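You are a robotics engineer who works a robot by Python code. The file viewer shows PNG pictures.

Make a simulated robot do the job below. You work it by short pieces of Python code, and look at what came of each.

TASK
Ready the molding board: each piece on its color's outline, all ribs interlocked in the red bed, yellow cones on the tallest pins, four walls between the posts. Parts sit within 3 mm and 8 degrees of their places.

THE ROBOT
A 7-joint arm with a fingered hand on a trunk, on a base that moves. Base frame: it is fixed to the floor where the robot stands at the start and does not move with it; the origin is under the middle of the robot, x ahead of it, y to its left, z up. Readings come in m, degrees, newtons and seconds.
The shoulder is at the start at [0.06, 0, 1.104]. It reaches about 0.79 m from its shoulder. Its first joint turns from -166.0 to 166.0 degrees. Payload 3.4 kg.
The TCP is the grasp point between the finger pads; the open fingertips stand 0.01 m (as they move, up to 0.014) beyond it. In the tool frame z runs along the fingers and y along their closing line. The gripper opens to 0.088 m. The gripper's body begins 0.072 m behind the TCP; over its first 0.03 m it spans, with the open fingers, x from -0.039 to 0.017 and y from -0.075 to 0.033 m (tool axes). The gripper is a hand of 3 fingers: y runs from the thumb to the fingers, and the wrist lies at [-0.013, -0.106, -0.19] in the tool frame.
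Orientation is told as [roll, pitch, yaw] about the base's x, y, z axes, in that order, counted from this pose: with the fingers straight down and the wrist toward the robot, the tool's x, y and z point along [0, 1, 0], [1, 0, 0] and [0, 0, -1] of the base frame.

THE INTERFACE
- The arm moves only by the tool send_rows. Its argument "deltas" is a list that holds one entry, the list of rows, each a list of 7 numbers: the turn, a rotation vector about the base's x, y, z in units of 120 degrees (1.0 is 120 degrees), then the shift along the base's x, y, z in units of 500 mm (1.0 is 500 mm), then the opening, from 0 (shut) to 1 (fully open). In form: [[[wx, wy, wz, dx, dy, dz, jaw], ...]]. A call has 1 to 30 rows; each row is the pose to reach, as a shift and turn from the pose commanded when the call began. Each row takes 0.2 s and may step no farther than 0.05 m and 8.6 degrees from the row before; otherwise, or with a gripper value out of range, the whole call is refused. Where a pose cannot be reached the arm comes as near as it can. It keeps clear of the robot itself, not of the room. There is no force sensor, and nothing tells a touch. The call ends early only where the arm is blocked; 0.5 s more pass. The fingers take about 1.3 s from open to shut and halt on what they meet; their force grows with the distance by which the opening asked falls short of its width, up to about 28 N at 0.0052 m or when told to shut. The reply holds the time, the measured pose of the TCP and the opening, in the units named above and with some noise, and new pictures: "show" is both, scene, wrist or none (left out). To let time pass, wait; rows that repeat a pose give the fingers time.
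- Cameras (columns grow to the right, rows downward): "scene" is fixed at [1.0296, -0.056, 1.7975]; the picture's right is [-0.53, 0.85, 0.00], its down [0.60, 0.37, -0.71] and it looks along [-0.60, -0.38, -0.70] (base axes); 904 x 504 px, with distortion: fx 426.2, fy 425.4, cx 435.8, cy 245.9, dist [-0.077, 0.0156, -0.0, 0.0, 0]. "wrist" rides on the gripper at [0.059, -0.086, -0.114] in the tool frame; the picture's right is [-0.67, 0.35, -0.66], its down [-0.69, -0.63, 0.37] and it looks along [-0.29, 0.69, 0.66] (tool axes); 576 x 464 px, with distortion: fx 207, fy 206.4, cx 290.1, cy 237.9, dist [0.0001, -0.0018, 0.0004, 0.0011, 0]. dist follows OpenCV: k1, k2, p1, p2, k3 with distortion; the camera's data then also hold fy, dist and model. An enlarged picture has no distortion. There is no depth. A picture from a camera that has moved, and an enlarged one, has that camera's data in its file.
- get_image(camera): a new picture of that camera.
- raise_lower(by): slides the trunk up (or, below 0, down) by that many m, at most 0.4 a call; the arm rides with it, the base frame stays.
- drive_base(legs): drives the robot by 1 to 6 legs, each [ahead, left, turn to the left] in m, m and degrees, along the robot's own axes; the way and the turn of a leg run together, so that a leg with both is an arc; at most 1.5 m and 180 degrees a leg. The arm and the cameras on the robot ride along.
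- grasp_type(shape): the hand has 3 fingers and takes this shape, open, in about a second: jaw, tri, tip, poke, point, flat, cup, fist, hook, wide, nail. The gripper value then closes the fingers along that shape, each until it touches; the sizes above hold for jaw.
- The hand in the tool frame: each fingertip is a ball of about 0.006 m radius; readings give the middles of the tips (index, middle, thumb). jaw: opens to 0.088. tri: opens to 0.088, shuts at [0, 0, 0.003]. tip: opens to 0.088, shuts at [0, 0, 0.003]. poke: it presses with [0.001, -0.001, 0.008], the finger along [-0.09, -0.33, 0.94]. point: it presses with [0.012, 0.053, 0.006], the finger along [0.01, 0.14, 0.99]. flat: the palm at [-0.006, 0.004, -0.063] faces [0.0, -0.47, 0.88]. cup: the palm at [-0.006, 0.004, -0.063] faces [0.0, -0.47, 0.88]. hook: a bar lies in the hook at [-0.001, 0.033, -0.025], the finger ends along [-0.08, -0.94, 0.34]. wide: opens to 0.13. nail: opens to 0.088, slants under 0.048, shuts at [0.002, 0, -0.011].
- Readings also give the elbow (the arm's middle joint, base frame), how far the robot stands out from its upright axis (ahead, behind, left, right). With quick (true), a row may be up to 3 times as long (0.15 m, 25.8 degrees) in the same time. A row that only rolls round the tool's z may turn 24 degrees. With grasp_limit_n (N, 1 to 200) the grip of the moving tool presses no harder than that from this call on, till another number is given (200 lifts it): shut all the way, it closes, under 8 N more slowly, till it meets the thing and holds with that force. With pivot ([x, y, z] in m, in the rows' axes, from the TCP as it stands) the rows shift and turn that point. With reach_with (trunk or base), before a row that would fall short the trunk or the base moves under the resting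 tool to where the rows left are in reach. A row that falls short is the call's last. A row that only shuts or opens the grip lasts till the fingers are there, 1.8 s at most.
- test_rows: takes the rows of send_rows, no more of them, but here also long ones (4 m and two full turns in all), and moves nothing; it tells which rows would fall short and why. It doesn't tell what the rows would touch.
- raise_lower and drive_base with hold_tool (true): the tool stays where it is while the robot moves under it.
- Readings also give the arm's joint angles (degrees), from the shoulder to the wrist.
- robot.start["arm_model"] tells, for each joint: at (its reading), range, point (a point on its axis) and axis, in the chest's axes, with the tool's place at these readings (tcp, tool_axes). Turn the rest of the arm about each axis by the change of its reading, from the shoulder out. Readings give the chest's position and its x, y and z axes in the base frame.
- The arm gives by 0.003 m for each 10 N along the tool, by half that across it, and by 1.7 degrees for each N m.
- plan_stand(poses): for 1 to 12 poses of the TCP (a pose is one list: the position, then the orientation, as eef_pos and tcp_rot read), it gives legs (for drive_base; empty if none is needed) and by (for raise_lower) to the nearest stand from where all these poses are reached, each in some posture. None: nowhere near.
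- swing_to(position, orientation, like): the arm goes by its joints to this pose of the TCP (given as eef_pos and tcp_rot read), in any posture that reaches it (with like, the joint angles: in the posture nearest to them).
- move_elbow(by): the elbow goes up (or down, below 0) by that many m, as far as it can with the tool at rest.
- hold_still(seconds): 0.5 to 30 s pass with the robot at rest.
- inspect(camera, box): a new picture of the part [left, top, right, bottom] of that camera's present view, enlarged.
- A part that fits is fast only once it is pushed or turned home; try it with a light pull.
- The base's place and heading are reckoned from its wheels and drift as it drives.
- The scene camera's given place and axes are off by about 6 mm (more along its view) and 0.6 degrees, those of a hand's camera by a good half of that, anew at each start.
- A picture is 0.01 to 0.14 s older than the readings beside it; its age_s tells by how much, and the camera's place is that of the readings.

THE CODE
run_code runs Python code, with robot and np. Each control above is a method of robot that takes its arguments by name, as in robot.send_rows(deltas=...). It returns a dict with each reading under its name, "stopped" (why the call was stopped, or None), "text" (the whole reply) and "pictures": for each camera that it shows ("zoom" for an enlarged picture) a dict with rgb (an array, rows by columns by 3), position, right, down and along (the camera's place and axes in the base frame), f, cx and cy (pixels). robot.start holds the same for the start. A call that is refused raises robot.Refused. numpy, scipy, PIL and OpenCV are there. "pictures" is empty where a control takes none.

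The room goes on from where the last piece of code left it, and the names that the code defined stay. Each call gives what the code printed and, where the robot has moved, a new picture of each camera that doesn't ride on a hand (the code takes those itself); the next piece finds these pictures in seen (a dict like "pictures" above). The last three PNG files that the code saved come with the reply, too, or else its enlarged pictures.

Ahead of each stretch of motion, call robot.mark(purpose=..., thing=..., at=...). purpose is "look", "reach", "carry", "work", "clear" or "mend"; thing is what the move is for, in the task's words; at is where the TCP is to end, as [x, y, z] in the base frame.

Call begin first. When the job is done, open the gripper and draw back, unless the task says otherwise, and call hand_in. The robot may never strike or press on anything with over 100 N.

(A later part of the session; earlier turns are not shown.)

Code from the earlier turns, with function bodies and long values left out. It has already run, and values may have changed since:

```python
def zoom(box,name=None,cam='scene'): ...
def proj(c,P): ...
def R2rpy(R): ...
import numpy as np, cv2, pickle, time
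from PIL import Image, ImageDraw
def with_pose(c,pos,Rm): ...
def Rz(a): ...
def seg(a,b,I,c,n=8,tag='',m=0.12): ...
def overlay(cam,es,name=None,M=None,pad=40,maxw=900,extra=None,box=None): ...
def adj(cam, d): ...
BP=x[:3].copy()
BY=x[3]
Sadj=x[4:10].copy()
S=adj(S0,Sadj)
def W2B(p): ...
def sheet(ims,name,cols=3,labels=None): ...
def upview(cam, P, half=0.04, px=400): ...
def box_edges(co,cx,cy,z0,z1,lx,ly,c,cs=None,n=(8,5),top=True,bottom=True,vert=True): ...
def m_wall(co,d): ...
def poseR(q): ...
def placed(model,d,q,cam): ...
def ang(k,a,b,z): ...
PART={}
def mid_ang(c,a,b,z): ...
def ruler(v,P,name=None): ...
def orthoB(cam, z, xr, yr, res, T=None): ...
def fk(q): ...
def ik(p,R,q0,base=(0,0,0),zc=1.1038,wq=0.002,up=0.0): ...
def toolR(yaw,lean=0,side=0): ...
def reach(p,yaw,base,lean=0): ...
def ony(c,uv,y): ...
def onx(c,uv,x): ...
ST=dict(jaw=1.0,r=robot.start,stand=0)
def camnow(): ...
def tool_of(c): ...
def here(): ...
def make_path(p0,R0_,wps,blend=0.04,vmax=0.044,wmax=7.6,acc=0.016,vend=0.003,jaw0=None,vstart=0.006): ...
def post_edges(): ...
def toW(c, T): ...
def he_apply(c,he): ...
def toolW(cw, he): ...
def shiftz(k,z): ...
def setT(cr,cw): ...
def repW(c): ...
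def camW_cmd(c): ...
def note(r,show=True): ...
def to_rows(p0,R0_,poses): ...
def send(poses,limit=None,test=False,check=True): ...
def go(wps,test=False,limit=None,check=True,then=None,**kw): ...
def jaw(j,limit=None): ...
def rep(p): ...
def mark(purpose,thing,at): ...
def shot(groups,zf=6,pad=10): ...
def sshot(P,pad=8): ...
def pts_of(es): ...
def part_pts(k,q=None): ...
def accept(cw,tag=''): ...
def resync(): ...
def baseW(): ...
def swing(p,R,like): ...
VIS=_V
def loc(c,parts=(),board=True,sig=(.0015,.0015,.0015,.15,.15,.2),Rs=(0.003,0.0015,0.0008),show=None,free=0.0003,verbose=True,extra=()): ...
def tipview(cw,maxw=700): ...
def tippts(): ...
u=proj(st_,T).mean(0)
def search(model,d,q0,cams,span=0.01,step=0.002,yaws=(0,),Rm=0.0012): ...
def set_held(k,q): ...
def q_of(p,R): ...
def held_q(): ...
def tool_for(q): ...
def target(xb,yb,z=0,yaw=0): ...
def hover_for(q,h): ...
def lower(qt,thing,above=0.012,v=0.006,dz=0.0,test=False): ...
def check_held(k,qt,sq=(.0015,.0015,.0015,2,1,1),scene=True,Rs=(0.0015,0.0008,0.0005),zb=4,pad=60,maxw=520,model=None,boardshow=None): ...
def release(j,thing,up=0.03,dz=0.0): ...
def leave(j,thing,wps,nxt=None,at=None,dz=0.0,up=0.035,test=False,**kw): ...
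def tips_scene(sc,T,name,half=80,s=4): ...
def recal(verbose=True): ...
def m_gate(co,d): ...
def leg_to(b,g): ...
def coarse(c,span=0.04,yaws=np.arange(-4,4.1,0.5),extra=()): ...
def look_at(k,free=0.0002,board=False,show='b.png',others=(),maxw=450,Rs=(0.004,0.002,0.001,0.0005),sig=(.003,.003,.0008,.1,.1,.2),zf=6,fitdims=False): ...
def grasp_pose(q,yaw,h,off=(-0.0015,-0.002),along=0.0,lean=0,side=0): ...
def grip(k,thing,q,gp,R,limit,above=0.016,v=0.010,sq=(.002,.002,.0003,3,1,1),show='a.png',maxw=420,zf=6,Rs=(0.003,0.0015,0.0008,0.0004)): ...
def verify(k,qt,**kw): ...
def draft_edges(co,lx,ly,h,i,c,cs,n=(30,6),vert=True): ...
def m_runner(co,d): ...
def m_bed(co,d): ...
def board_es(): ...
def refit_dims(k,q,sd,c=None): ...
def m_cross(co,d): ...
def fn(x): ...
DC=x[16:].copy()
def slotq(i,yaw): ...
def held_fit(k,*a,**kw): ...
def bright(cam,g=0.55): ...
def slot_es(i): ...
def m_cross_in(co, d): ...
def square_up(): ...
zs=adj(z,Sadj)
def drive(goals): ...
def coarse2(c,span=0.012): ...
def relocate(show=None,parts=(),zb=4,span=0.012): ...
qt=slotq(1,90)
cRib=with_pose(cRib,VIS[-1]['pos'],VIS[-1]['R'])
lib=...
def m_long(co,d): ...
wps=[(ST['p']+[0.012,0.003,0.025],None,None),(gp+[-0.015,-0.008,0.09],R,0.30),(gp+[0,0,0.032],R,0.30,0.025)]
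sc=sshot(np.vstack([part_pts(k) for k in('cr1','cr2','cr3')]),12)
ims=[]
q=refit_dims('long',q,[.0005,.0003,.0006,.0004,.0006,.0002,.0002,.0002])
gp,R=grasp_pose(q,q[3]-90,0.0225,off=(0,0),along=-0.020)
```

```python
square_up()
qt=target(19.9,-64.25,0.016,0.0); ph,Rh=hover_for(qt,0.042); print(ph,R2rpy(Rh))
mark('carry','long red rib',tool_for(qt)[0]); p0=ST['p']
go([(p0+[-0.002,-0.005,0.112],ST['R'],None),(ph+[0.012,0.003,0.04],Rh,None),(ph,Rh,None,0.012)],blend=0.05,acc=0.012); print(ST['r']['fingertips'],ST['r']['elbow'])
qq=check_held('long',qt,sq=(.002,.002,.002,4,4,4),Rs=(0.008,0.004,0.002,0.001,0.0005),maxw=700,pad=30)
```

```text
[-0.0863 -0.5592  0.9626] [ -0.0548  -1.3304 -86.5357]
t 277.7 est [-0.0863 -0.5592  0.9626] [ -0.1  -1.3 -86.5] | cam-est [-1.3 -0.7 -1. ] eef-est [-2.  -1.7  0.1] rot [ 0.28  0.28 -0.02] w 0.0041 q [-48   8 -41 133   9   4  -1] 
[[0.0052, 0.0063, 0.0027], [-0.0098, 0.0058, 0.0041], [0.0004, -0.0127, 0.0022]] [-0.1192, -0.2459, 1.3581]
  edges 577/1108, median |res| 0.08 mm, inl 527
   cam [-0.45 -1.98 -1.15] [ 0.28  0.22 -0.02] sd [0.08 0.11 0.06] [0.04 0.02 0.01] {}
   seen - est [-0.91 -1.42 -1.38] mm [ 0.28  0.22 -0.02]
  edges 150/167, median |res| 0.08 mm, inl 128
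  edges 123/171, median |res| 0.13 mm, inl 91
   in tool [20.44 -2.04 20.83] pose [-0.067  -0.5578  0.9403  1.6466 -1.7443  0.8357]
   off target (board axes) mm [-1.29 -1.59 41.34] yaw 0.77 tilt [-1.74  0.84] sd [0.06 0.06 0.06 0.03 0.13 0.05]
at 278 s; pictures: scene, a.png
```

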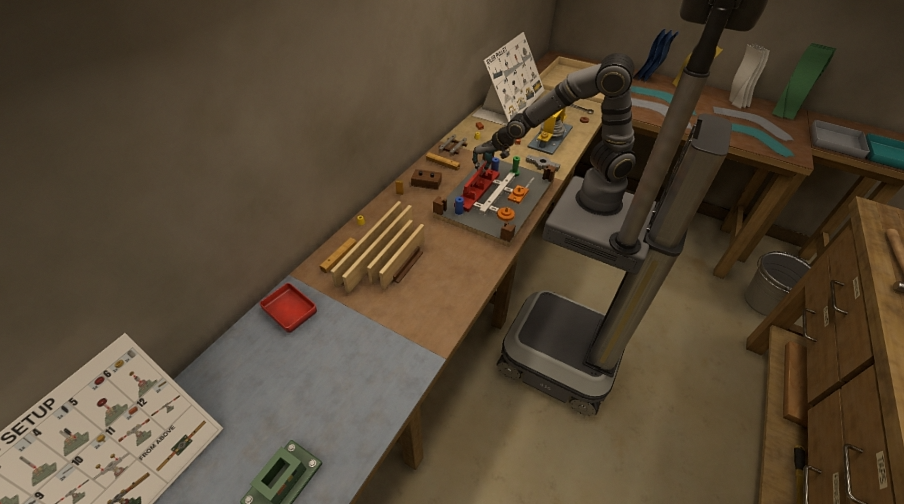

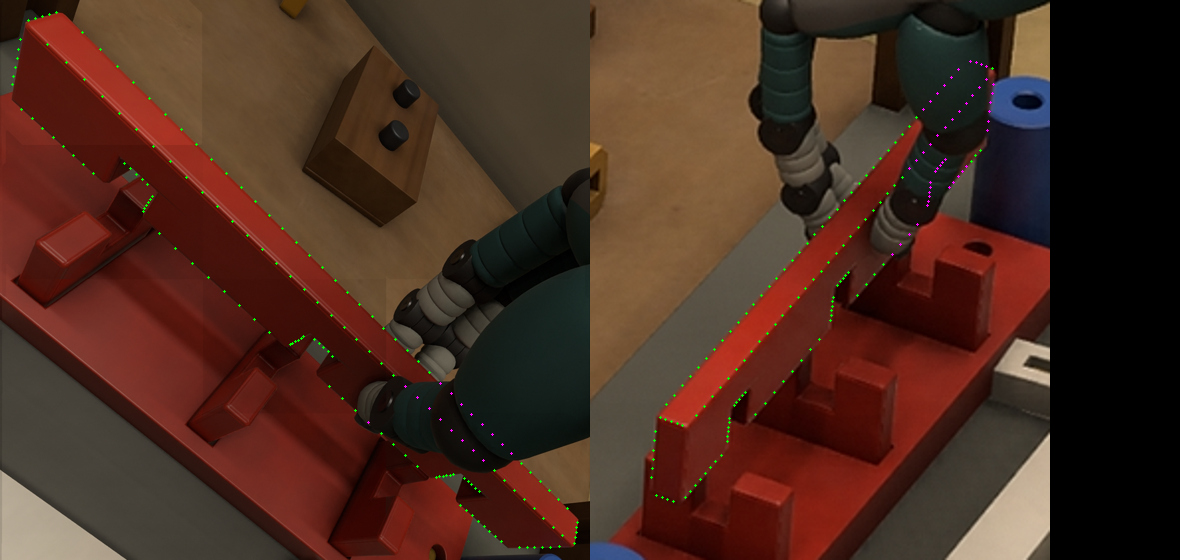

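```python
ph,Rh=hover_for(qt,0.0175); print(R2rpy(Rh))
go([(ph+[0,0,0.014],Rh,None,0.008),(ph,Rh,None,0.008)],blend=0.002,vstart=0.004,vend=0.002); print(ST['r']['fingertips'])
qq=check_held('long',qt,sq=(.001,.001,.001,2,2,2),Rs=(0.003,0.0015,0.0008,0.0005),maxw=620,pad=30)
```

```text
[  0.6281   0.6792 -87.3371]
t 278.9 est [-0.0862 -0.5594  0.937 ] [  0.6   0.7 -87.3] | cam-est [-0.4  0.6  0.6] eef-est [-1.3  1.5  1.2] rot [-0.18 -0.16  0.12] w 0.0041 q [-29  11 -21 133  16   1  -8] 
[[0.0052, 0.0063, 0.0027], [-0.0098, 0.0058, 0.0041], [0.0004, -0.0127, 0.0022]]
  edges 546/1108, median |res| 0.08 mm, inl 474
   cam [-0.86  0.77  0.7 ] [-0.05 -0.16  0.21] sd [0.07 0.1  0.06] [0.04 0.02 0.01] {}
   seen - est [-0.23  0.48  0.62] mm [-0.05 -0.16  0.21]
  edges 149/167, median |res| 0.12 mm, inl 131
  edges 132/171, median |res| 0.25 mm, inl 84
   in tool [20.28 -2.03 20.95] pose [-0.066  -0.5556  0.917   1.1164 -0.1516 -0.0358]
   off target (board axes) mm [-0.33  0.53 18.05] yaw 0.24 tilt [-0.15 -0.04] sd [0.05 0.06 0.07 0.04 0.15 0.05]
at 279 s; pictures: scene, a.png
```

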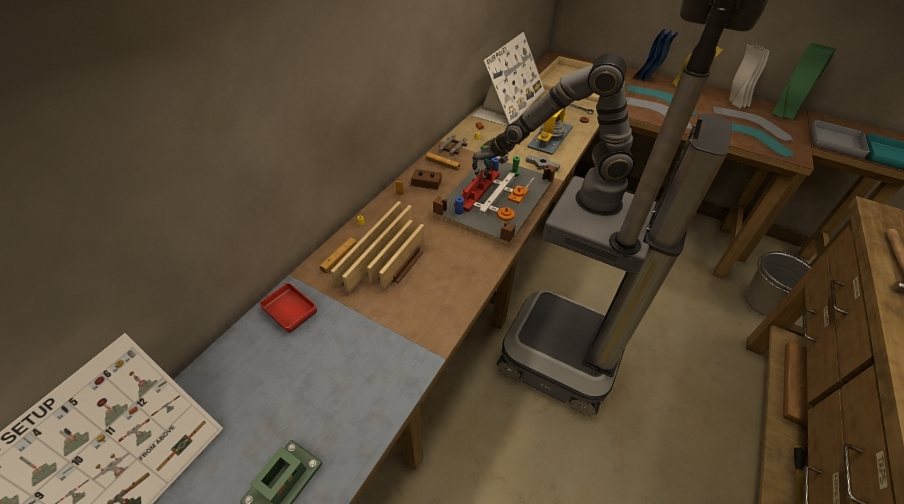

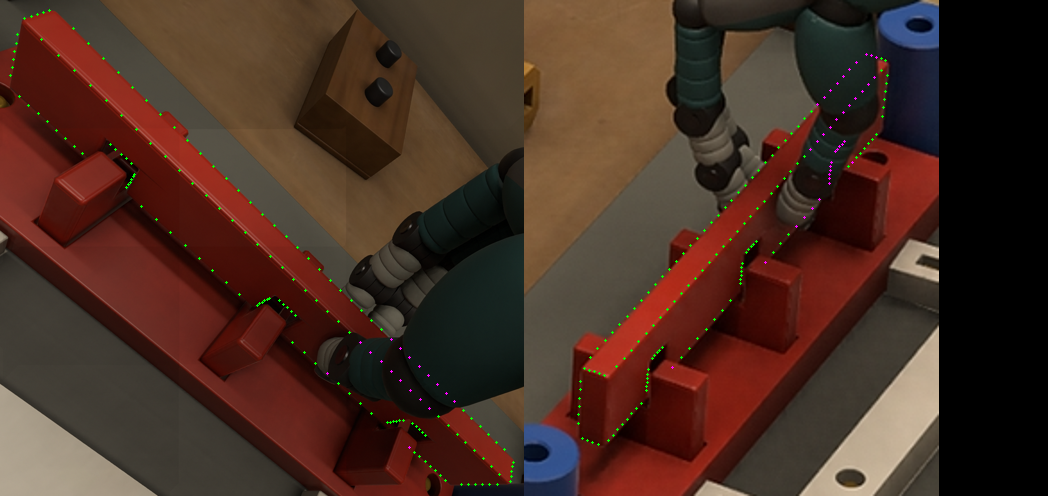

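```python
lower(qt,'long red rib',0.0155,v=0.004,dz=-0.0003); print(ST['r']['fingertips'])
qq=check_held('long',qt,sq=(.001,.001,.003,2,2,3),Rs=(0.004,0.002,0.001,0.0005),maxw=620,pad=30)
```

```text
t 280.9 est [-0.0861 -0.5594  0.9193] [  0.8   0.8 -87.4] | cam-est [-0.3  0.1 -0.9] eef-est [-0.6  1.1 -0.3] rot [-0.29 -0.08  0.19] w 0.0058 q [-20  14 -12 132  15  -3  -8] 
[[0.0052, 0.0063, 0.0027], [-0.0096, 0.0064, 0.0026], [-0.0009, -0.0097, 0.0022]]
  edges 512/1108, median |res| 0.09 mm, inl 441
   cam [-0.3  -0.06 -0.24] [-0.22 -0.07  0.24] sd [0.07 0.09 0.06] [0.04 0.02 0.01] {}
   seen - est [ 0.19 -0.72  0.03] mm [-0.22 -0.07  0.24]
  edges 131/167, median |res| 0.09 mm, inl 122
  edges 125/171, median |res| 0.14 mm, inl 94
   in tool [20.25 -2.18 20.62] pose [-0.0655 -0.5567  0.899   1.2206  1.4213  0.0554]
   off target (board axes) mm [ 0.16 -0.57  0.08] yaw 0.35 tilt [1.42 0.06] sd [0.04 0.06 0.06 0.03 0.15 0.04]
at 281 s; pictures: scene, a.png
```

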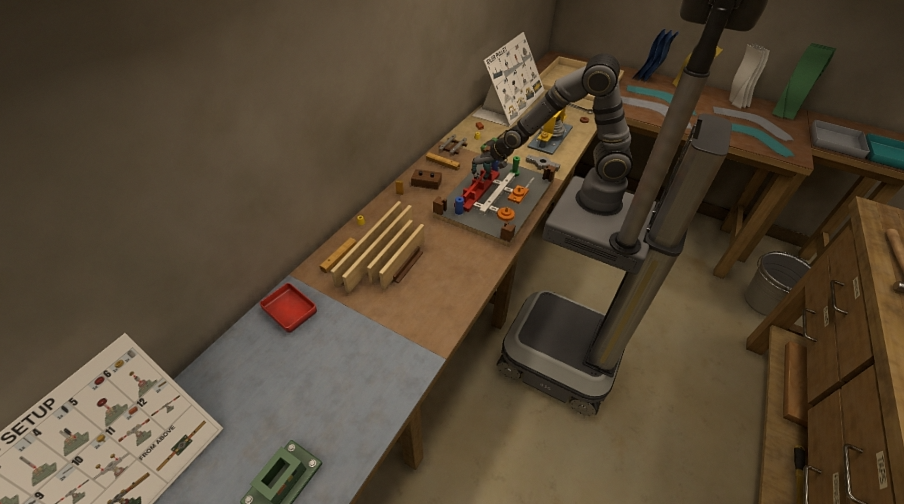

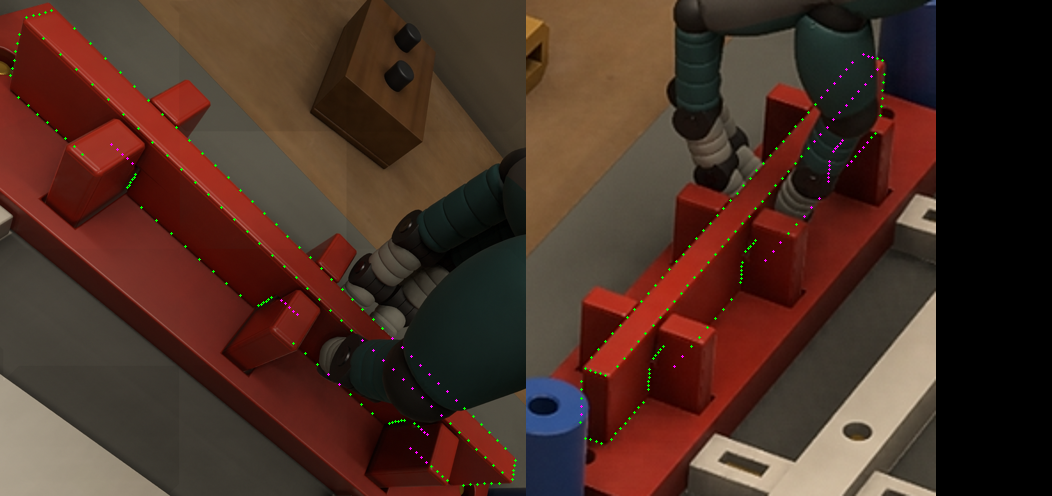

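```python
leave(0.28,'long red rib',None,up=0.04)
verify('long',qt,sq=(.001,.001,.001,1,2,1)); PART['long']['noref']=True; recal()
DK=np.array([.0133,.0094,.023,.0045]); PART['coneA']['d']=DK; PART['coneB']['d']=DK
q=PART['coneB']['q']; gp,R=grasp_pose(q,-114,0.0135,off=(-0.0015,-0.001))
wps=[(ST['p']+[-0.012,-0.008,0.035],None,None),(gp+[0.015,0.01,0.12],R,0.46),(gp+[0,0,0.036],R,0.46,0.025)]
mark('reach','yellow cone',gp); go(wps,blend=0.05,vstart=0.012); print(ST['r']['fingertips'],ST['r']['elbow'])
q=look_at('coneB',maxw=450)
```

```text
t 283.4 est [-0.0859 -0.5601  0.9593] [  0.8   0.6 -87.1] | cam-est [ 0.4  1.4 -1.5] eef-est [-1.  1. -1.] rot [-0.09 -0.07 -0.06] w 0.0237 q [-43   8 -36 132  12   5  -4] 
   seen - est [ 0.24  0.75 -0.47] mm [-0.04 -0.07  0.02]
  edges 133/167, median |res| 0.14 mm, inl 124
  edges 138/171, median |res| 0.15 mm, inl 109
   long seated off (board axes) mm [ 0.19 -0.46 -0.03] yaw 0.37 tilt [0.66 0.07]
psi -0.87 t [-0.0015  0.0244  0.0013] rms [0.48 0.45 0.71]
t 286.8 est [-0.4139 -0.7441  0.9107] [   0.    0. -114.] | cam-est [-1.8  0.  -2.2] eef-est [-1.8 -0.4 -0.4] rot [ 0.15 -0.13 -0.15] w 0.0387 q [ 12  62 -29  59  44  30 -26] 
[[0.006, 0.0262, 0.0045], [-0.0097, 0.0268, 0.0045], [-0.001, -0.0267, 0.0025]] [-0.2058, -0.4297, 1.2012]
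  edges 61/64, median |res| 0.11 mm, inl 57
   coneB seen - expected [-0.01  1.11  1.12  0.  ]
at 287 s; pictures: scene, a.png, b.png
```

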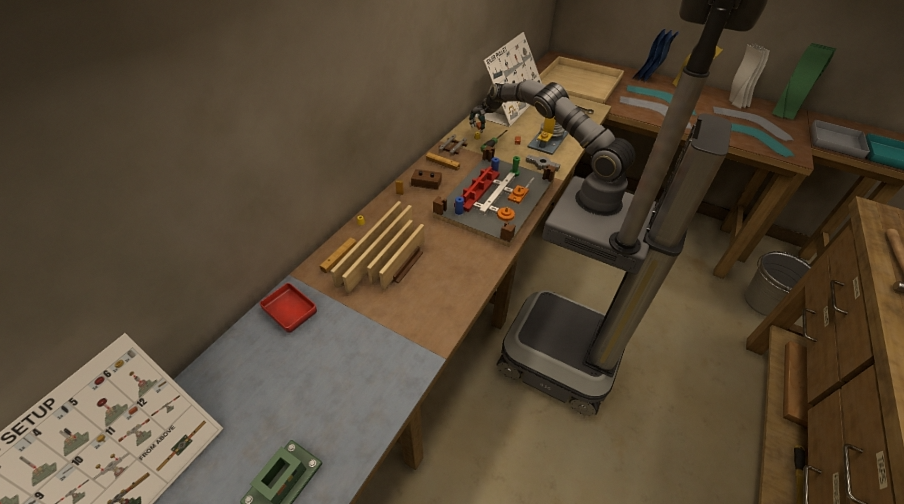

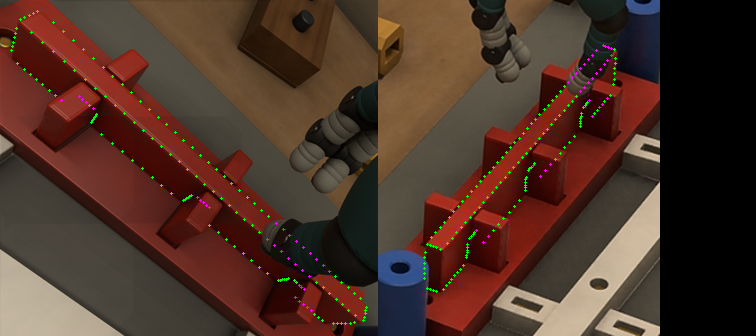

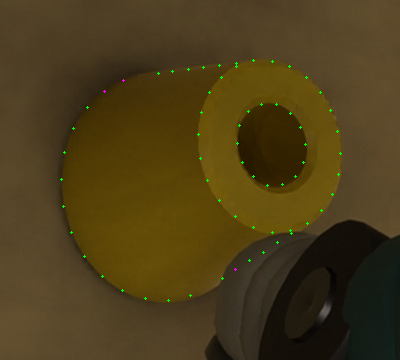

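```python
sc=sshot(np.vstack([part_pts('wheel'),part_pts('block')]),12)
for k in('wheel','block'):
    q0=PART[k]['q'].copy(); q0[2]=BP[2]+0.0003; q0[4:]=0
    q1,sd=held_fit(k,[sc],q0,(.001,.001,.0003,0 if k=='wheel' else 1,.3,.3),Rs=(0.0015,0.0008,0.0005),show=None); PART[k]['q']=q1; print(k,np.round(W2B(q1[:3])*1000,2),q1[3:],PART[k]['d'])
q=refit_dims('coneB',q,[.0004,.0004,.001,.0003]); DK=PART['coneB']['d']; PART['coneA']['d']=DK
gp,R=grasp_pose(q,-114,0.0125,off=(-0.0015,-0.001))
qq=grip('coneB','yellow cone',q,gp,R,5,above=0.024,v=0.012,show='b.png',sq=(.002,.002,.0004,0,3,3),Rs=(0.003,0.0015,0.0008,0.0005),maxw=400)
square_up()
qt=target(90,76,0.0218,-56); ph,Rh=hover_for(qt,0.021); print(ph,R2rpy(Rh))
mark('carry','yellow cone',tool_for(qt)[0]); p0=ST['p']
go([(p0+[0.003,0.004,0.135],ST['R'],None),(ph+[-0.012,-0.01,0.065],Rh,None),(ph,Rh,None,0.018)],blend=0.05); print(ST['r']['fingertips'],ST['r']['elbow'])
qq=check_held('coneB',qt,sq=(.002,.002,.0007,0,4,4),Rs=(0.003,0.0015,0.0008,0.0004),maxw=450)
```

```text
edges 75/90, median |res| 0.20 mm, inl 46
wheel [92.58 76.77  0.16] [-130.1261   -0.1322   -0.2975] [0.0278 0.0128 0.0157 0.0206 0.0046]
  edges 133/152, median |res| 0.13 mm, inl 108
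block [-29.88  68.65   0.25] [-179.384     0.0433   -0.115 ] [0.0836 0.0437 0.0095 0.0189 0.0188 0.0047 0.032 ]
  edges 61/64, median |res| 0.05 mm, inl 56
  edges 61/64, median |res| 0.16 mm, inl 50
   dims [13.2   9.48 23.13  4.54] z [ 1.39 -0.05]
t 289.5 est [-0.4136 -0.7429  0.8751] [   0.    0. -114.] | cam-est [-0.7 -0.6 -2. ] eef-est [-1.4 -1.2 -1.6] rot [ 0.13 -0.07 -0.03] w 0.0167 q [ 12  66 -29  59  49  27 -29] 
   tips [[0.0048, 0.0127, 0.0032], [-0.0082, 0.0145, 0.004], [0.0001, -0.0167, 0.0037]]
  edges 42/64, median |res| 0.03 mm, inl 42
   in tool [-3.25 -0.53 12.5 ] pose [-0.4164 -0.7411  0.8626  0.     -0.3161  0.1166]
[ 0.0023 -0.4182  0.9382] [  -0.011     0.1681 -169.1262]
t 294.7 est [ 0.0023 -0.4182  0.9382] [  -0.     0.2 -169.1] | cam-est [-0.9  1.1 -2.4] eef-est [-0.2 -0.8 -1.4] rot [ 0.13 -0.08 -0.08] w 0.0161 q [-88  24 -43 122 -15  63 134] 
[[0.0056, 0.0118, 0.0041], [-0.0096, 0.0139, 0.0031], [0.0008, -0.0174, 0.0021]] [-0.0235, -0.2185, 1.3288]
  edges 781/1108, median |res| 0.09 mm, inl 655
   cam [-0.63 -0.04 -2.26] [ 0.05 -0.14 -0.1 ] sd [0.04 0.08 0.09] [0.02 0.02 0.01] {}
   seen - est [-0.28  0.23 -2.45] mm [ 0.05 -0.14 -0.1 ]
  edges 19/64, median |res| 0.05 mm, inl 18
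  edges 31/64, median |res| 0.08 mm, inl 28
   in tool [-3.51 -0.94 12.64] pose [  0.0024  -0.4143   0.9232 -55.2282   0.2669   2.1042]
   off target (board axes) mm [ 0.12  0.57 18.42] yaw -0.10 tilt [0.27 2.1 ] sd [0.2  0.08 0.18 0.   0.62 0.48]
at 295 s; pictures: scene, b.png, a.png
```

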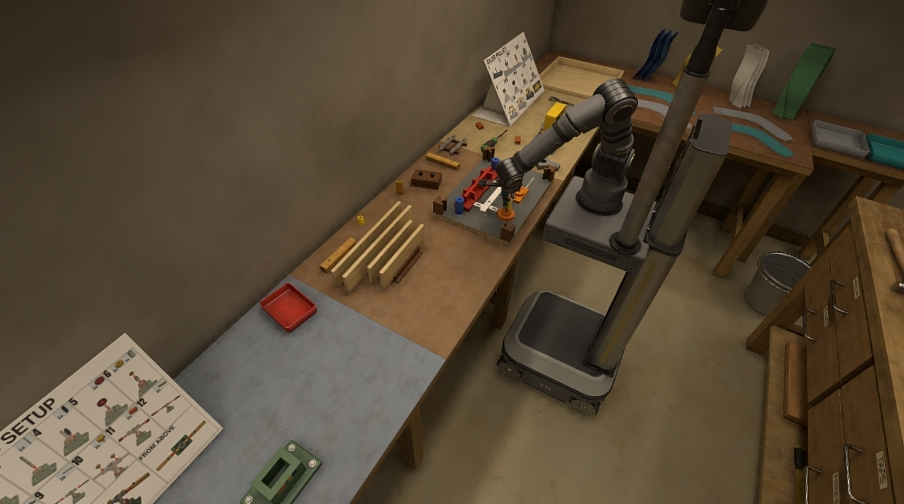

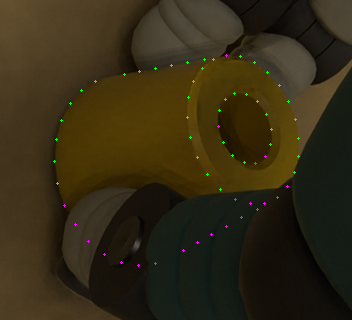

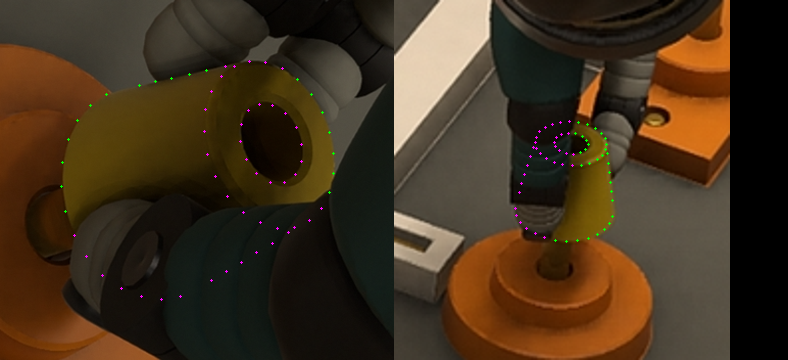

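```python
src=open('lib2.py').read().replace("(r/g<1.45)&(g/b>3.0)&(r>70)","(r/g<1.55)&(g/b>2.4)&(r>30)"); open('lib2.py','w').write(src); exec(src)
qq,sd=held_fit('coneB',ST['cams'],qq,(.001,.001,.0007,0,3,3),Rs=(0.0012,0.0007,0.0004),maxw=450,show='b.png'); set_held('coneB',qq); print(np.round((qq[:3]-qt[:3])@Rz(BY)*1000,2))
assert np.abs((qq[:2]-qt[:2])).max()<0.003 and np.abs(qq[4:6]).max()<6
lower(qt,'yellow cone',0.0165,v=0.006,dz=0.0); print(ST['r']['fingertips'])
qq=check_held('coneB',qt,sq=(.001,.001,.002,0,3,3),Rs=(0.002,0.001,0.0005),maxw=450)
```

```text
edges 41/64, median |res| 0.05 mm, inl 41
  edges 34/64, median |res| 0.10 mm, inl 28
   in tool [-3.5  -1.02 12.79] pose [  0.0024  -0.4143   0.923  -55.2282   1.3028   1.5101]
[ 0.2   0.58 18.26]
t 296.1 est [ 0.0019 -0.4181  0.9176] [   1.9   -0.3 -169.1] | cam-est [ 1.9 -0.8  1.7] eef-est [-0.6  0.6  1.3] rot [-0.01  0.27 -0.09] w 0.0161 q [-88  27 -42 123 -15  59 136] 
[[0.0056, 0.0118, 0.0041], [-0.0096, 0.0139, 0.0031], [0.0008, -0.0174, 0.0021]]
  edges 734/1108, median |res| 0.10 mm, inl 625
   cam [0.59 0.24 0.24] [-0.    0.23 -0.09] sd [0.04 0.07 0.09] [0.02 0.02 0.01] {}
   seen - est [0.2  0.37 0.61] mm [-0.    0.23 -0.09]
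  edges 44/64, median |res| 0.04 mm, inl 42
  edges 33/64, median |res| 0.10 mm, inl 25
   in tool [-3.61 -0.84 12.94] pose [  0.0022  -0.4144   0.9052 -55.214   -0.2623   0.2463]
   off target (board axes) mm [-0.04  0.44  0.46] yaw -0.09 tilt [-0.26  0.25] sd [0.17 0.08 0.12 0.   0.39 0.33]
at 296 s; pictures: scene, b.png, a.png
```

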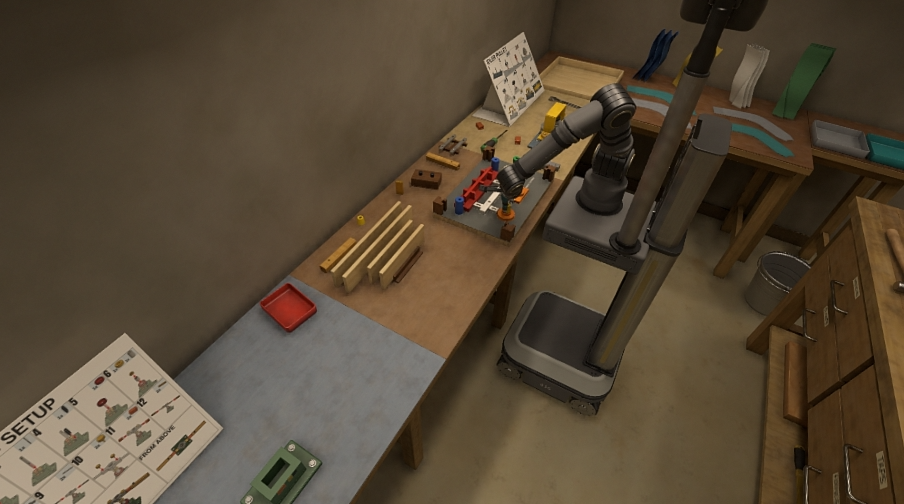

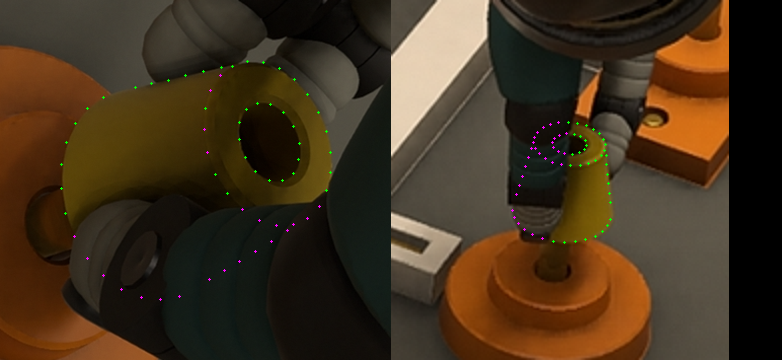

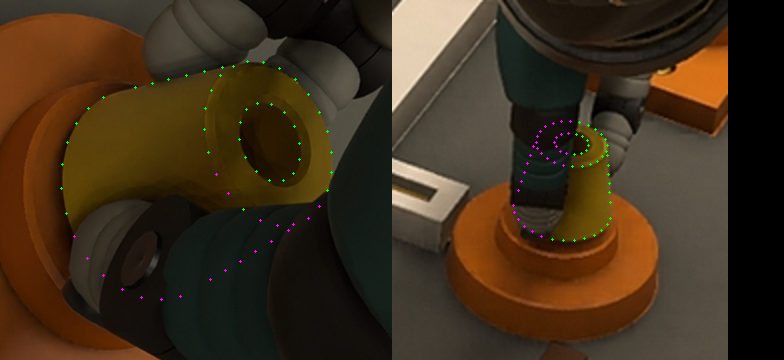

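```python
leave(0.46,'yellow cone',None,up=0.075,dz=-0.0003)
verify('coneB',qt,sq=(.001,.001,.001,0,2,2),show='b.png'); PART['coneB']['noref']=True; PART['wheel']['noref']=True
q=PART['coneA']['q']; gp,R=grasp_pose(q,-90,0.0125,off=(-0.002,-0.001))
mark('reach','yellow cone',gp)
drive([(0.25,-0.112,-89.1)]); cw=relocate('a.png',span=0.012)
```

```text
t 298.8 est [ 0.0021 -0.4177  0.9929] [   1.8   -0.5 -169.2] | cam-est [ 0.3 -0.   0.1] eef-est [-1.5 -0.3  1.9] rot [ 0.01 -0.06  0.02] w 0.0397 q [-92  13 -46 121 -22  73 137] 
   seen - est [-0.09  0.35  0.28] mm [ 0.01 -0.14  0.02]
  edges 62/64, median |res| 0.13 mm, inl 52
  edges 64/64, median |res| 0.17 mm, inl 46
   coneB seated off (board axes) mm [ 0.4   0.39 -1.76] yaw 0.00 tilt [ 0.4  -0.44]
legs [[0.016, 0.406, -0.327]]
t 301.3 est [ 0.41   -0.4258  0.9941] [   1.8   -0.5 -169.2] | cam-est [0. 0. 0.] eef-est [-0.7  0.9  0.8] rot [0. 0. 0.] w 0.0397 q [-92  13 -46 121 -22  73 137] 
stands out [0.37, 0.267, 0.313, 0.252] chest axes: [[0.0207, -0.9998, 0.0008], [0.9998, 0.0207, -0.0005], [0.0005, 0.0009, 1.0]]
   coarse (np.float64(166.04351056456468), np.float64(0.0), np.float64(0.004))
  edges 818/1046, median |res| 0.24 mm, inl 502
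   cam [-2.08 -5.84 -1.27] [-0.   -0.01 -0.48] sd [0.19 0.17 0.2 ] [0.02 0.01 0.01] {}
   seen - est [-1.74 -1.06 -1.28] mm [-0.   -0.01 -0.48]
psi -0.48 t [0.0004 0.0239 0.    ] rms [0. 0. 0.]
base [  0.251  -0.112 -89.58 ]
at 301 s; pictures: scene, b.png, a.png
```

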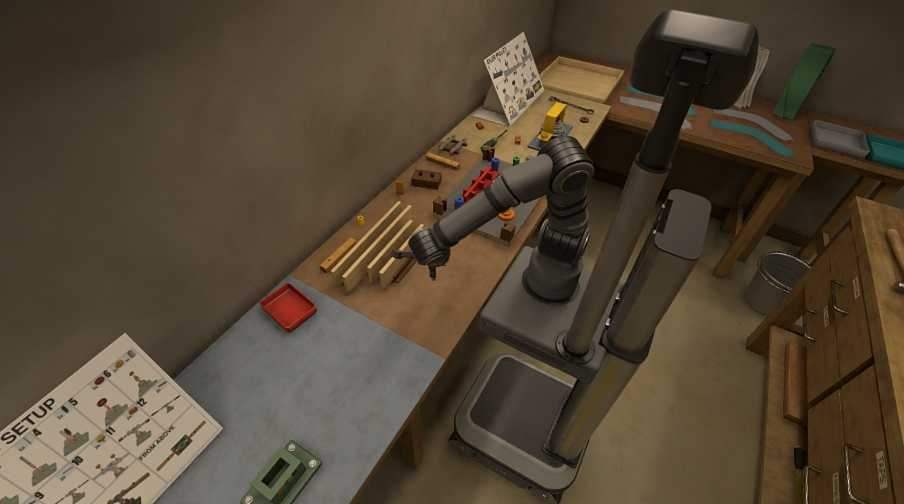

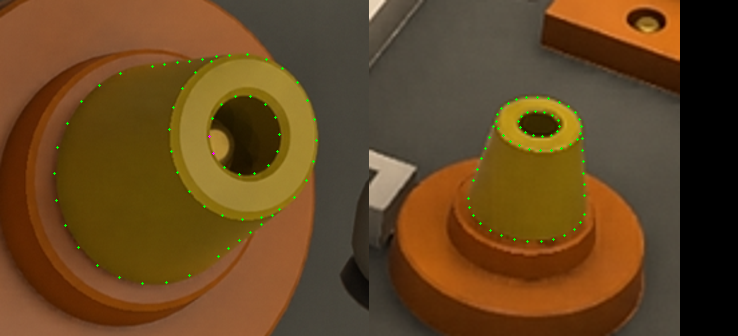

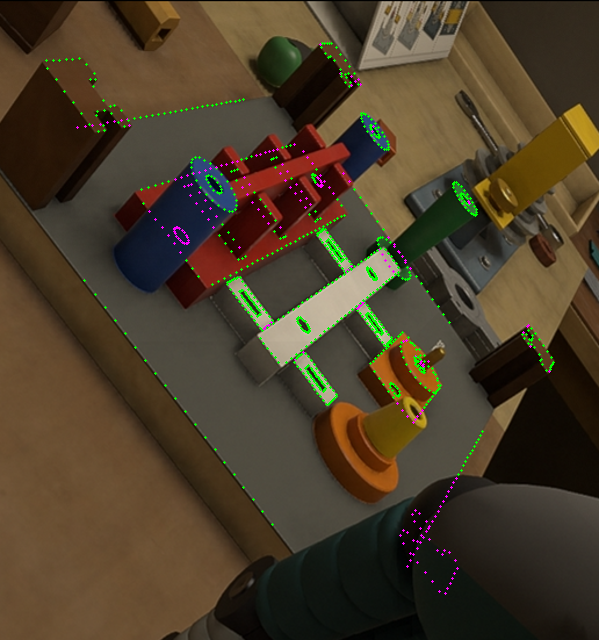

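```python
c=camW_cmd(camnow()); uv=proj(c,[[-1.8,-0.9,1.0],[-1.8,-0.9,1.5]]); print(uv)
u=uv.mean(0); zc=robot.inspect(camera='wrist',box=[int(u[0]-70),int(u[1]-56),int(u[0]+70),int(u[1]+56)])['pictures']['zoom']; zc=camW_cmd(zc)
zs=adj(zoom([490,0,620,73]),Sadj)
def azplot(cam,name):
    # columns: azimuth, rows: height angle
    az=np.radians(np.linspace(-175,-158,850)); el=np.radians(np.linspace(14,-22,500)); A,Ez=np.meshgrid(az,el)
    D=np.c_[(np.cos(A)*np.cos(Ez)).ravel(),(np.sin(A)*np.cos(Ez)).ravel(),np.sin(Ez).ravel()]; p=proj(cam,cam['position']+D).astype(np.float32)
    im=cv2.remap(bright(cam,0.5)['rgb'],p[:,0].reshape(A.shape),p[:,1].reshape(A.shape),cv2.INTER_LINEAR); im=Image.fromarray(im); d=ImageDraw.Draw(im)
    for a in range(-175,-157): x=(a+175)/17*849; d.line([x,0,x,12],fill=(0,255,255)); d.text((x+2,12),str(a),fill=(0,255,255))
    return im
sheet([azplot(zc,0),azplot(zs,0)],'a.png',2); print(zc['position'],zs['position'])
```

```text
[[377.3322  65.6346]
 [445.1878  -4.1055]]
Traceback (most recent call last):
  File "code111", line 2, in <module>
    u=uv.mean(0); zc=robot.inspect(camera='wrist',box=[int(u[0]-70),int(u[1]-56),int(u[0]+70),int(u[1]+56)])['pictures']['zoom']; zc=camW_cmd(zc)
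                     ~~~~~~~~~~~~~^^^^^^^^^^^^^^^^^^^^^^^^^^^^^^^^^^^^^^^^^^^^^^^^^^^^^^^^^^^^^^^^^^^^^^^^^^
Refused: -25 is not a number from 0 to 464
at 301 s; pictures: none, as the robot has not moved
```

```python
zc=camW_cmd(robot.inspect(camera='wrist',box=[330,0,480,120])['pictures']['zoom'])
zs=adj(zoom([490,0,620,73]),Sadj)
def azplot(cam,e0,e1):
    az=np.radians(np.linspace(-175,-158,700)); el=np.radians(np.linspace(e0,e1,420)); A,Ez=np.meshgrid(az,el)
    D=np.c_[(np.cos(A)*np.cos(Ez)).ravel(),(np.sin(A)*np.cos(Ez)).ravel(),np.sin(Ez).ravel()]; p=proj(cam,cam['position']+D).astype(np.float32)
    im=cv2.remap(bright(cam,0.5)['rgb'],p[:,0].reshape(A.shape),p[:,1].reshape(A.shape),cv2.INTER_LINEAR); im=Image.fromarray(im); d=ImageDraw.Draw(im)
    for a in range(-175,-157): x=(a+175)/17*699; d.line([x,0,x,12],fill=(0,255,255)); d.text((x+2,12),str(a),fill=(0,255,255))
    return im
sheet([azplot(zc,10,-10),azplot(zs,-12,-24)],'a.png',2); print(zc['position'],zs['position'])
```

```text
[ 0.5019 -0.4651  1.1058] [ 1.026  -0.0415  1.8017]
at 301 s; pictures: a.png
```

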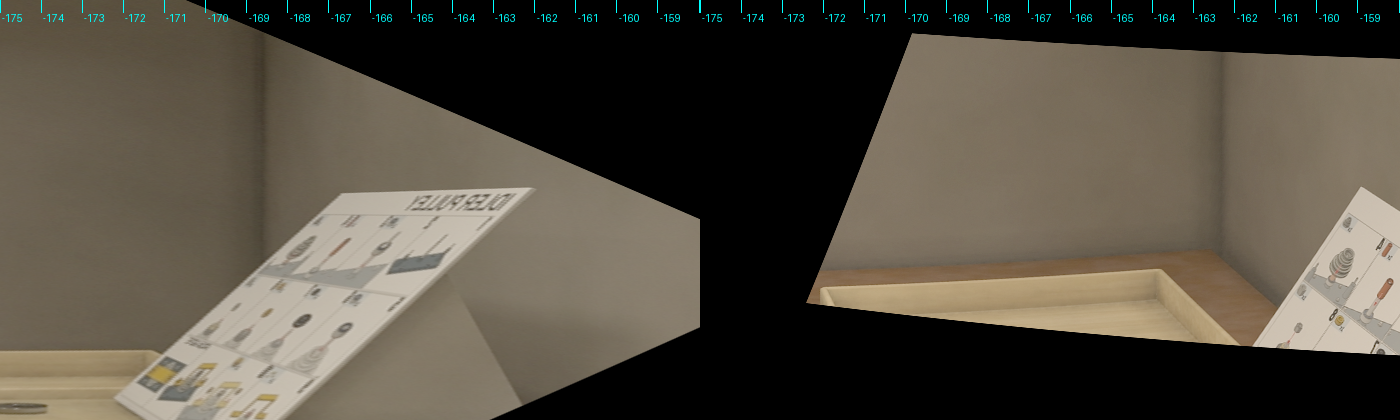

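```python
wps=[(gp+[0.008,0.03,0.125],R,0.41),(gp+[0,0.003,0.036],R,0.41,0.022)]
mark('reach','yellow cone',gp); go(wps,blend=0.05); print(ST['r']['fingertips'],ST['r']['elbow'])
q=look_at('coneA',maxw=450)
```

```text
t 306.1 est [ 0.2665 -0.8141  0.9097] [  0.   0. -90.] | cam-est [ 0.2 -0.5 -0.1] eef-est [-0.1 -1.   0.8] rot [-0.04  0.25  0.05] w 0.0363 q [ 1 60  0 57 -1 27  1] 
[[0.0049, 0.0238, 0.0043], [-0.0094, 0.0238, 0.0039], [0.0005, -0.0253, 0.0023]] [0.2597, -0.4355, 1.2071]
  edges 61/64, median |res| 0.04 mm, inl 54
   coneA seen - expected [ 1.16  1.21 -0.08  0.  ]
at 306 s; pictures: scene, b.png
```

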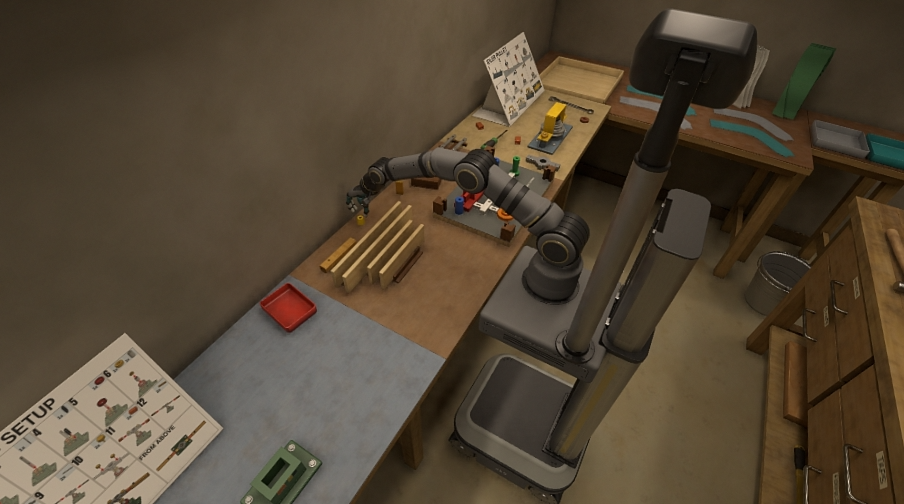

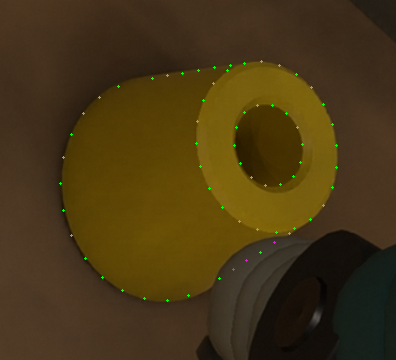

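```python
gp,R=grasp_pose(q,-90,0.0128,off=(-0.002,-0.001))
qq=grip('coneA','yellow cone',q,gp,R,5,above=0.026,v=0.012,show='b.png',sq=(.002,.002,.0004,0,3,3),Rs=(0.003,0.0015,0.0008,0.0005),maxw=400)
square_up()
qt=target(-30,69,0.020,-60); ph,Rh=hover_for(qt,0.0235); print(ph,R2rpy(Rh))
mark('carry','yellow cone',tool_for(qt)[0]); p0=ST['p']
go([(p0+[-0.002,0.006,0.13],ST['R'],None),(ph+[0.012,-0.012,0.06],Rh,None),(ph,Rh,None,0.018)],blend=0.045); print(ST['r']['fingertips'],ST['r']['elbow'])
qq=check_held('coneA',qt,sq=(.002,.002,.0007,0,4,4),Rs=(0.003,0.0015,0.0008,0.0004),maxw=450)
```

```text
t 309.0 est [ 0.2677 -0.8159  0.8739] [  0.   0. -90.] | cam-est [-1.5 -0.8 -0.2] eef-est [ 0.3 -0.5  1.3] rot [-0.01  0.28  0.04] w 0.0138 q [ 1 64  0 55 -1 24  1] 
   tips [[0.0048, 0.0097, 0.0043], [-0.0101, 0.0134, 0.0035], [0.0003, -0.0171, 0.0025]]
  edges 40/64, median |res| 0.04 mm, inl 39
   in tool [-4.83 -2.74 13.08] pose [ 0.2628 -0.8132  0.8609  0.     -0.1555 -0.0402]
[-0.1175 -0.4292  0.9395] [  -0.0201    0.0777 -149.1261]
t 314.4 est [-0.1175 -0.4292  0.9395] [  -0.     0.1 -149.1] | cam-est [-1.4 -1.1 -0.6] eef-est [-0.5  0.4 -0.7] rot [0.26 0.14 0.23] w 0.0132 q [ 47  19 -11 120  14   5 -10] 
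[[0.0052, 0.0085, 0.003], [-0.0097, 0.0137, 0.0042], [0.0003, -0.0171, 0.0025]] [0.1671, -0.2722, 1.3374]
  edges 537/1046, median |res| 0.09 mm, inl 490
   cam [-0.91 -0.59  0.58] [ 0.23 -0.    0.14] sd [0.09 0.1  0.09] [0.03 0.03 0.02] {}
   seen - est [-0.93 -0.39  0.61] mm [ 0.23 -0.    0.14]
  edges 38/64, median |res| 0.06 mm, inl 37
  edges 27/64, median |res| 0.25 mm, inl 15
   in tool [-4.95 -2.35 14.07] pose [ -0.119   -0.4241   0.9261 -58.9872  -0.1564  -2.7853]
   off target (board axes) mm [-1.34 -0.41 23.14] yaw 0.14 tilt [-0.16 -2.79] sd [0.32 0.11 0.26 0.   0.58 0.33]
at 314 s; pictures: scene, b.png, a.png
```

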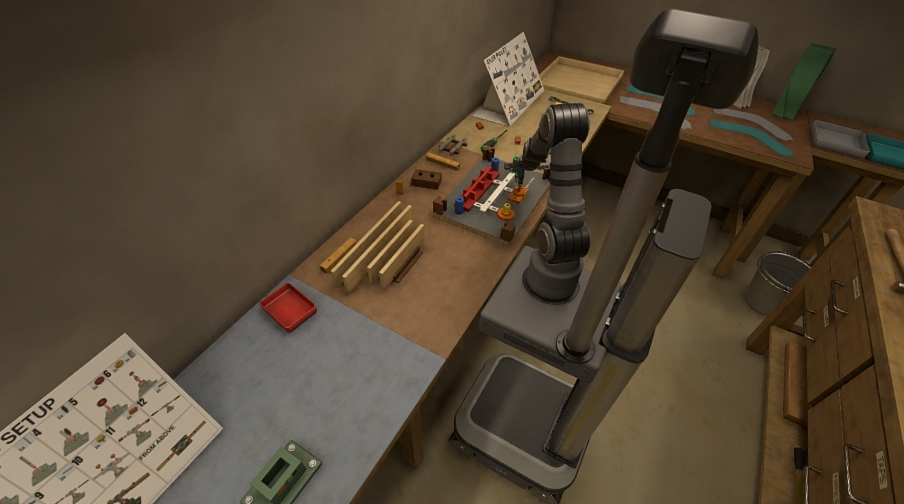

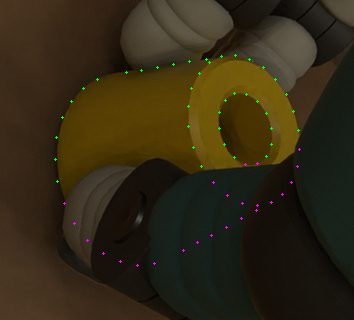

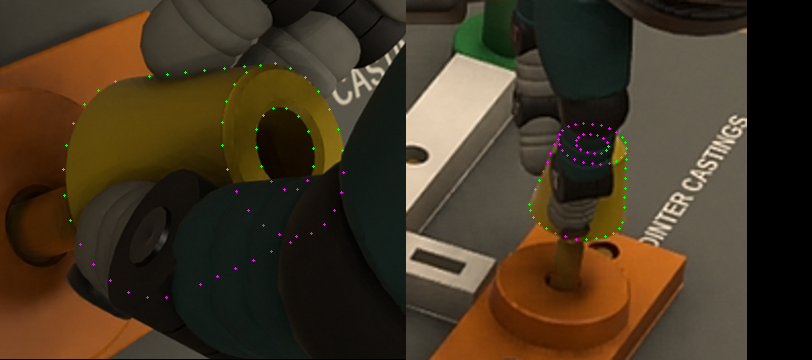

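```python
lower(qt,'yellow cone',0.0185,v=0.006,dz=0.0); print(ST['r']['fingertips'])
qq=check_held('coneA',qt,sq=(.0015,.0015,.002,0,3,3),Rs=(0.002,0.001,0.0005),maxw=450)
for k in('w1','w2','w3','w4'): print(k,PART[k]['q'],PART[k]['d'])
v=upview(S,[0.49,-0.64,0.885],0.075,900); Image.fromarray(bright(v,0.7)['rgb'][150:750]).save('b.png')
```

```text
t 315.8 est [-0.1168 -0.4298  0.9167] [  -3.     0.4 -149.1] | cam-est [ 1.7  0.  -0.4] eef-est [ 0.8 -0.1  0.4] rot [-0.34  0.05  0.17] w 0.0133 q [ 40  23 -16 121  13   1  -8] 
[[0.0052, 0.0085, 0.003], [-0.0097, 0.0137, 0.0042], [0.0, -0.0155, 0.0026]]
  edges 560/1046, median |res| 0.09 mm, inl 474
   cam [1.   0.19 1.11] [-0.32  0.08  0.08] sd [0.08 0.09 0.08] [0.03 0.03 0.02] {}
   seen - est [ 0.83 -0.56  1.2 ] mm [-0.32  0.08  0.08]
  edges 38/64, median |res| 0.05 mm, inl 36
  edges 29/64, median |res| 0.16 mm, inl 20
   in tool [-5.17 -1.64 14.62] pose [ -0.1176  -0.4245   0.9036 -59.0485  -0.5878  -0.1337]
   off target (board axes) mm [ 0.04 -0.8   0.62] yaw 0.08 tilt [-0.59 -0.13] sd [0.25 0.1  0.22 0.   0.49 0.3 ]
w1 [ 0.3404 -0.5882  0.8612  3.2073] [0.2265 0.0109 0.0679]
w2 [ 0.3439 -0.6271  0.8612  3.1802] [0.226  0.0109 0.0698]
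w3 [ 0.3421 -0.6708  0.8612  3.1723] [0.3484 0.011  0.0649]
w4 [ 0.3412 -0.7144  0.8612  3.1528] [0.3502 0.011  0.0607]
at 316 s; pictures: scene, a.png, b.png
```

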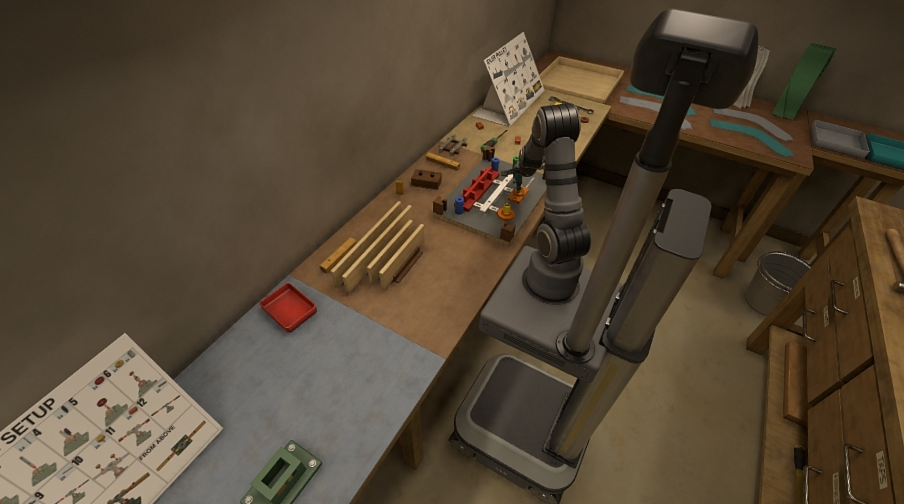

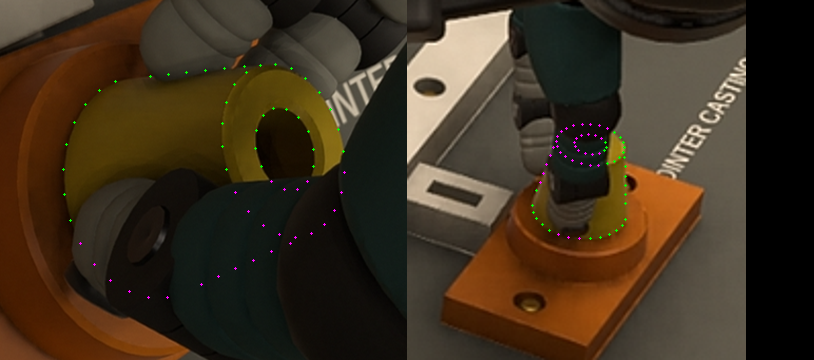

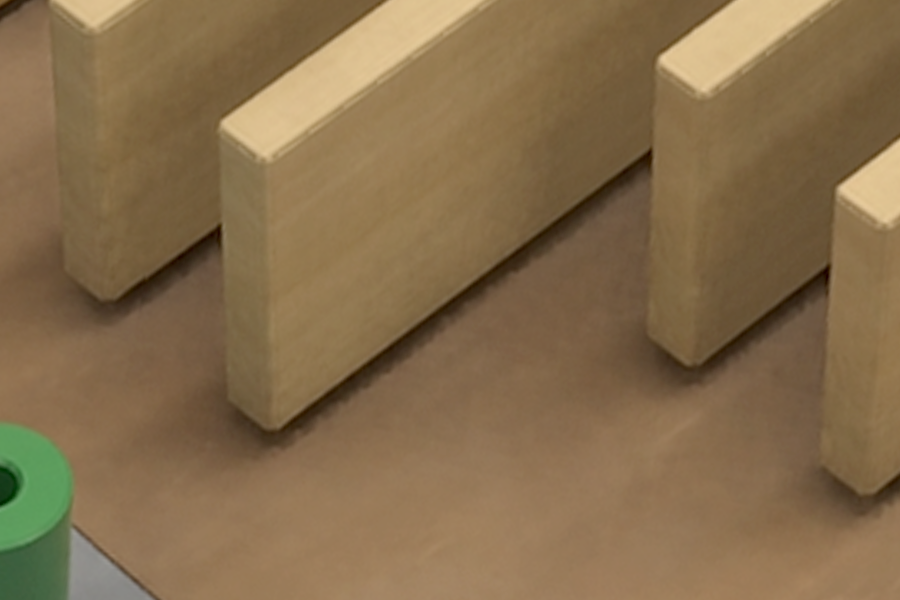

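```python
leave(0.44,'yellow cone',None,up=0.05,dz=-0.0004)
verify('coneA',qt,sq=(.001,.001,.001,0,2,2),show='b.png'); PART['coneA']['noref']=True; recal()
q=PART['w1']['q']; gp,R=grasp_pose(q,q[3]-90,0.061,off=(-0.001,-0.0005))
wps=[(ST['p']+[0.015,-0.008,0.025],None,None),(gp+[-0.015,0.002,0.075],R,0.25),(gp+[0,0,0.04],R,0.25,0.022)]
mark('reach','wall',gp); go(wps,blend=0.04,vstart=0.012); print(ST['r']['fingertips'],ST['r']['elbow'])
c=shot([(np.vstack([part_pts(k) for k in('w1','w2','w3','w4')]),4)],pad=16); ST['lastc']=c
overlay(c,[e for k in('w1','w2','w3','w4') for e in placed(m_wall,PART[k]['d'],PART[k]['q'],c) if e.tag=='top' or k=='w1'],'a.png',None,maxw=1100)
```

```text
t 318.4 est [-0.116  -0.4304  0.9675] [  -2.8    0.1 -149.1] | cam-est [ 1.4  0.5 -1.8] eef-est [ 2.7  1.1 -1.8] rot [-0.11  0.09  0.05] w 0.0382 q [ 30  16 -27 120  10   9  -5] 
   seen - est [ 0.53  0.04 -1.27] mm [-0.1  -0.04  0.03]
  edges 61/64, median |res| 0.07 mm, inl 53
  edges 64/64, median |res| 0.13 mm, inl 51
   coneA seated off (board axes) mm [ 0.05 -0.5  -0.08] yaw 0.00 tilt [0.33 0.28]
psi -0.53 t [0.0004 0.0238 0.001 ] rms [0.56 0.62 0.62]
t 322.4 est [ 0.3414 -0.5886  0.9622] [  0.    0.  -86.8] | cam-est [-1.1 -0.1 -1.9] eef-est [-0.8  0.6 -0.5] rot [ 0.16  0.33 -0.09] w 0.0221 q [-20  11  -8 126 -34   8  42] 
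[[0.0053, 0.0155, 0.0031], [-0.009, 0.0172, 0.0038], [-0.0008, -0.0165, 0.0018]] [0.2797, -0.2719, 1.3529]
at 322 s; pictures: scene, b.png, a.png
```

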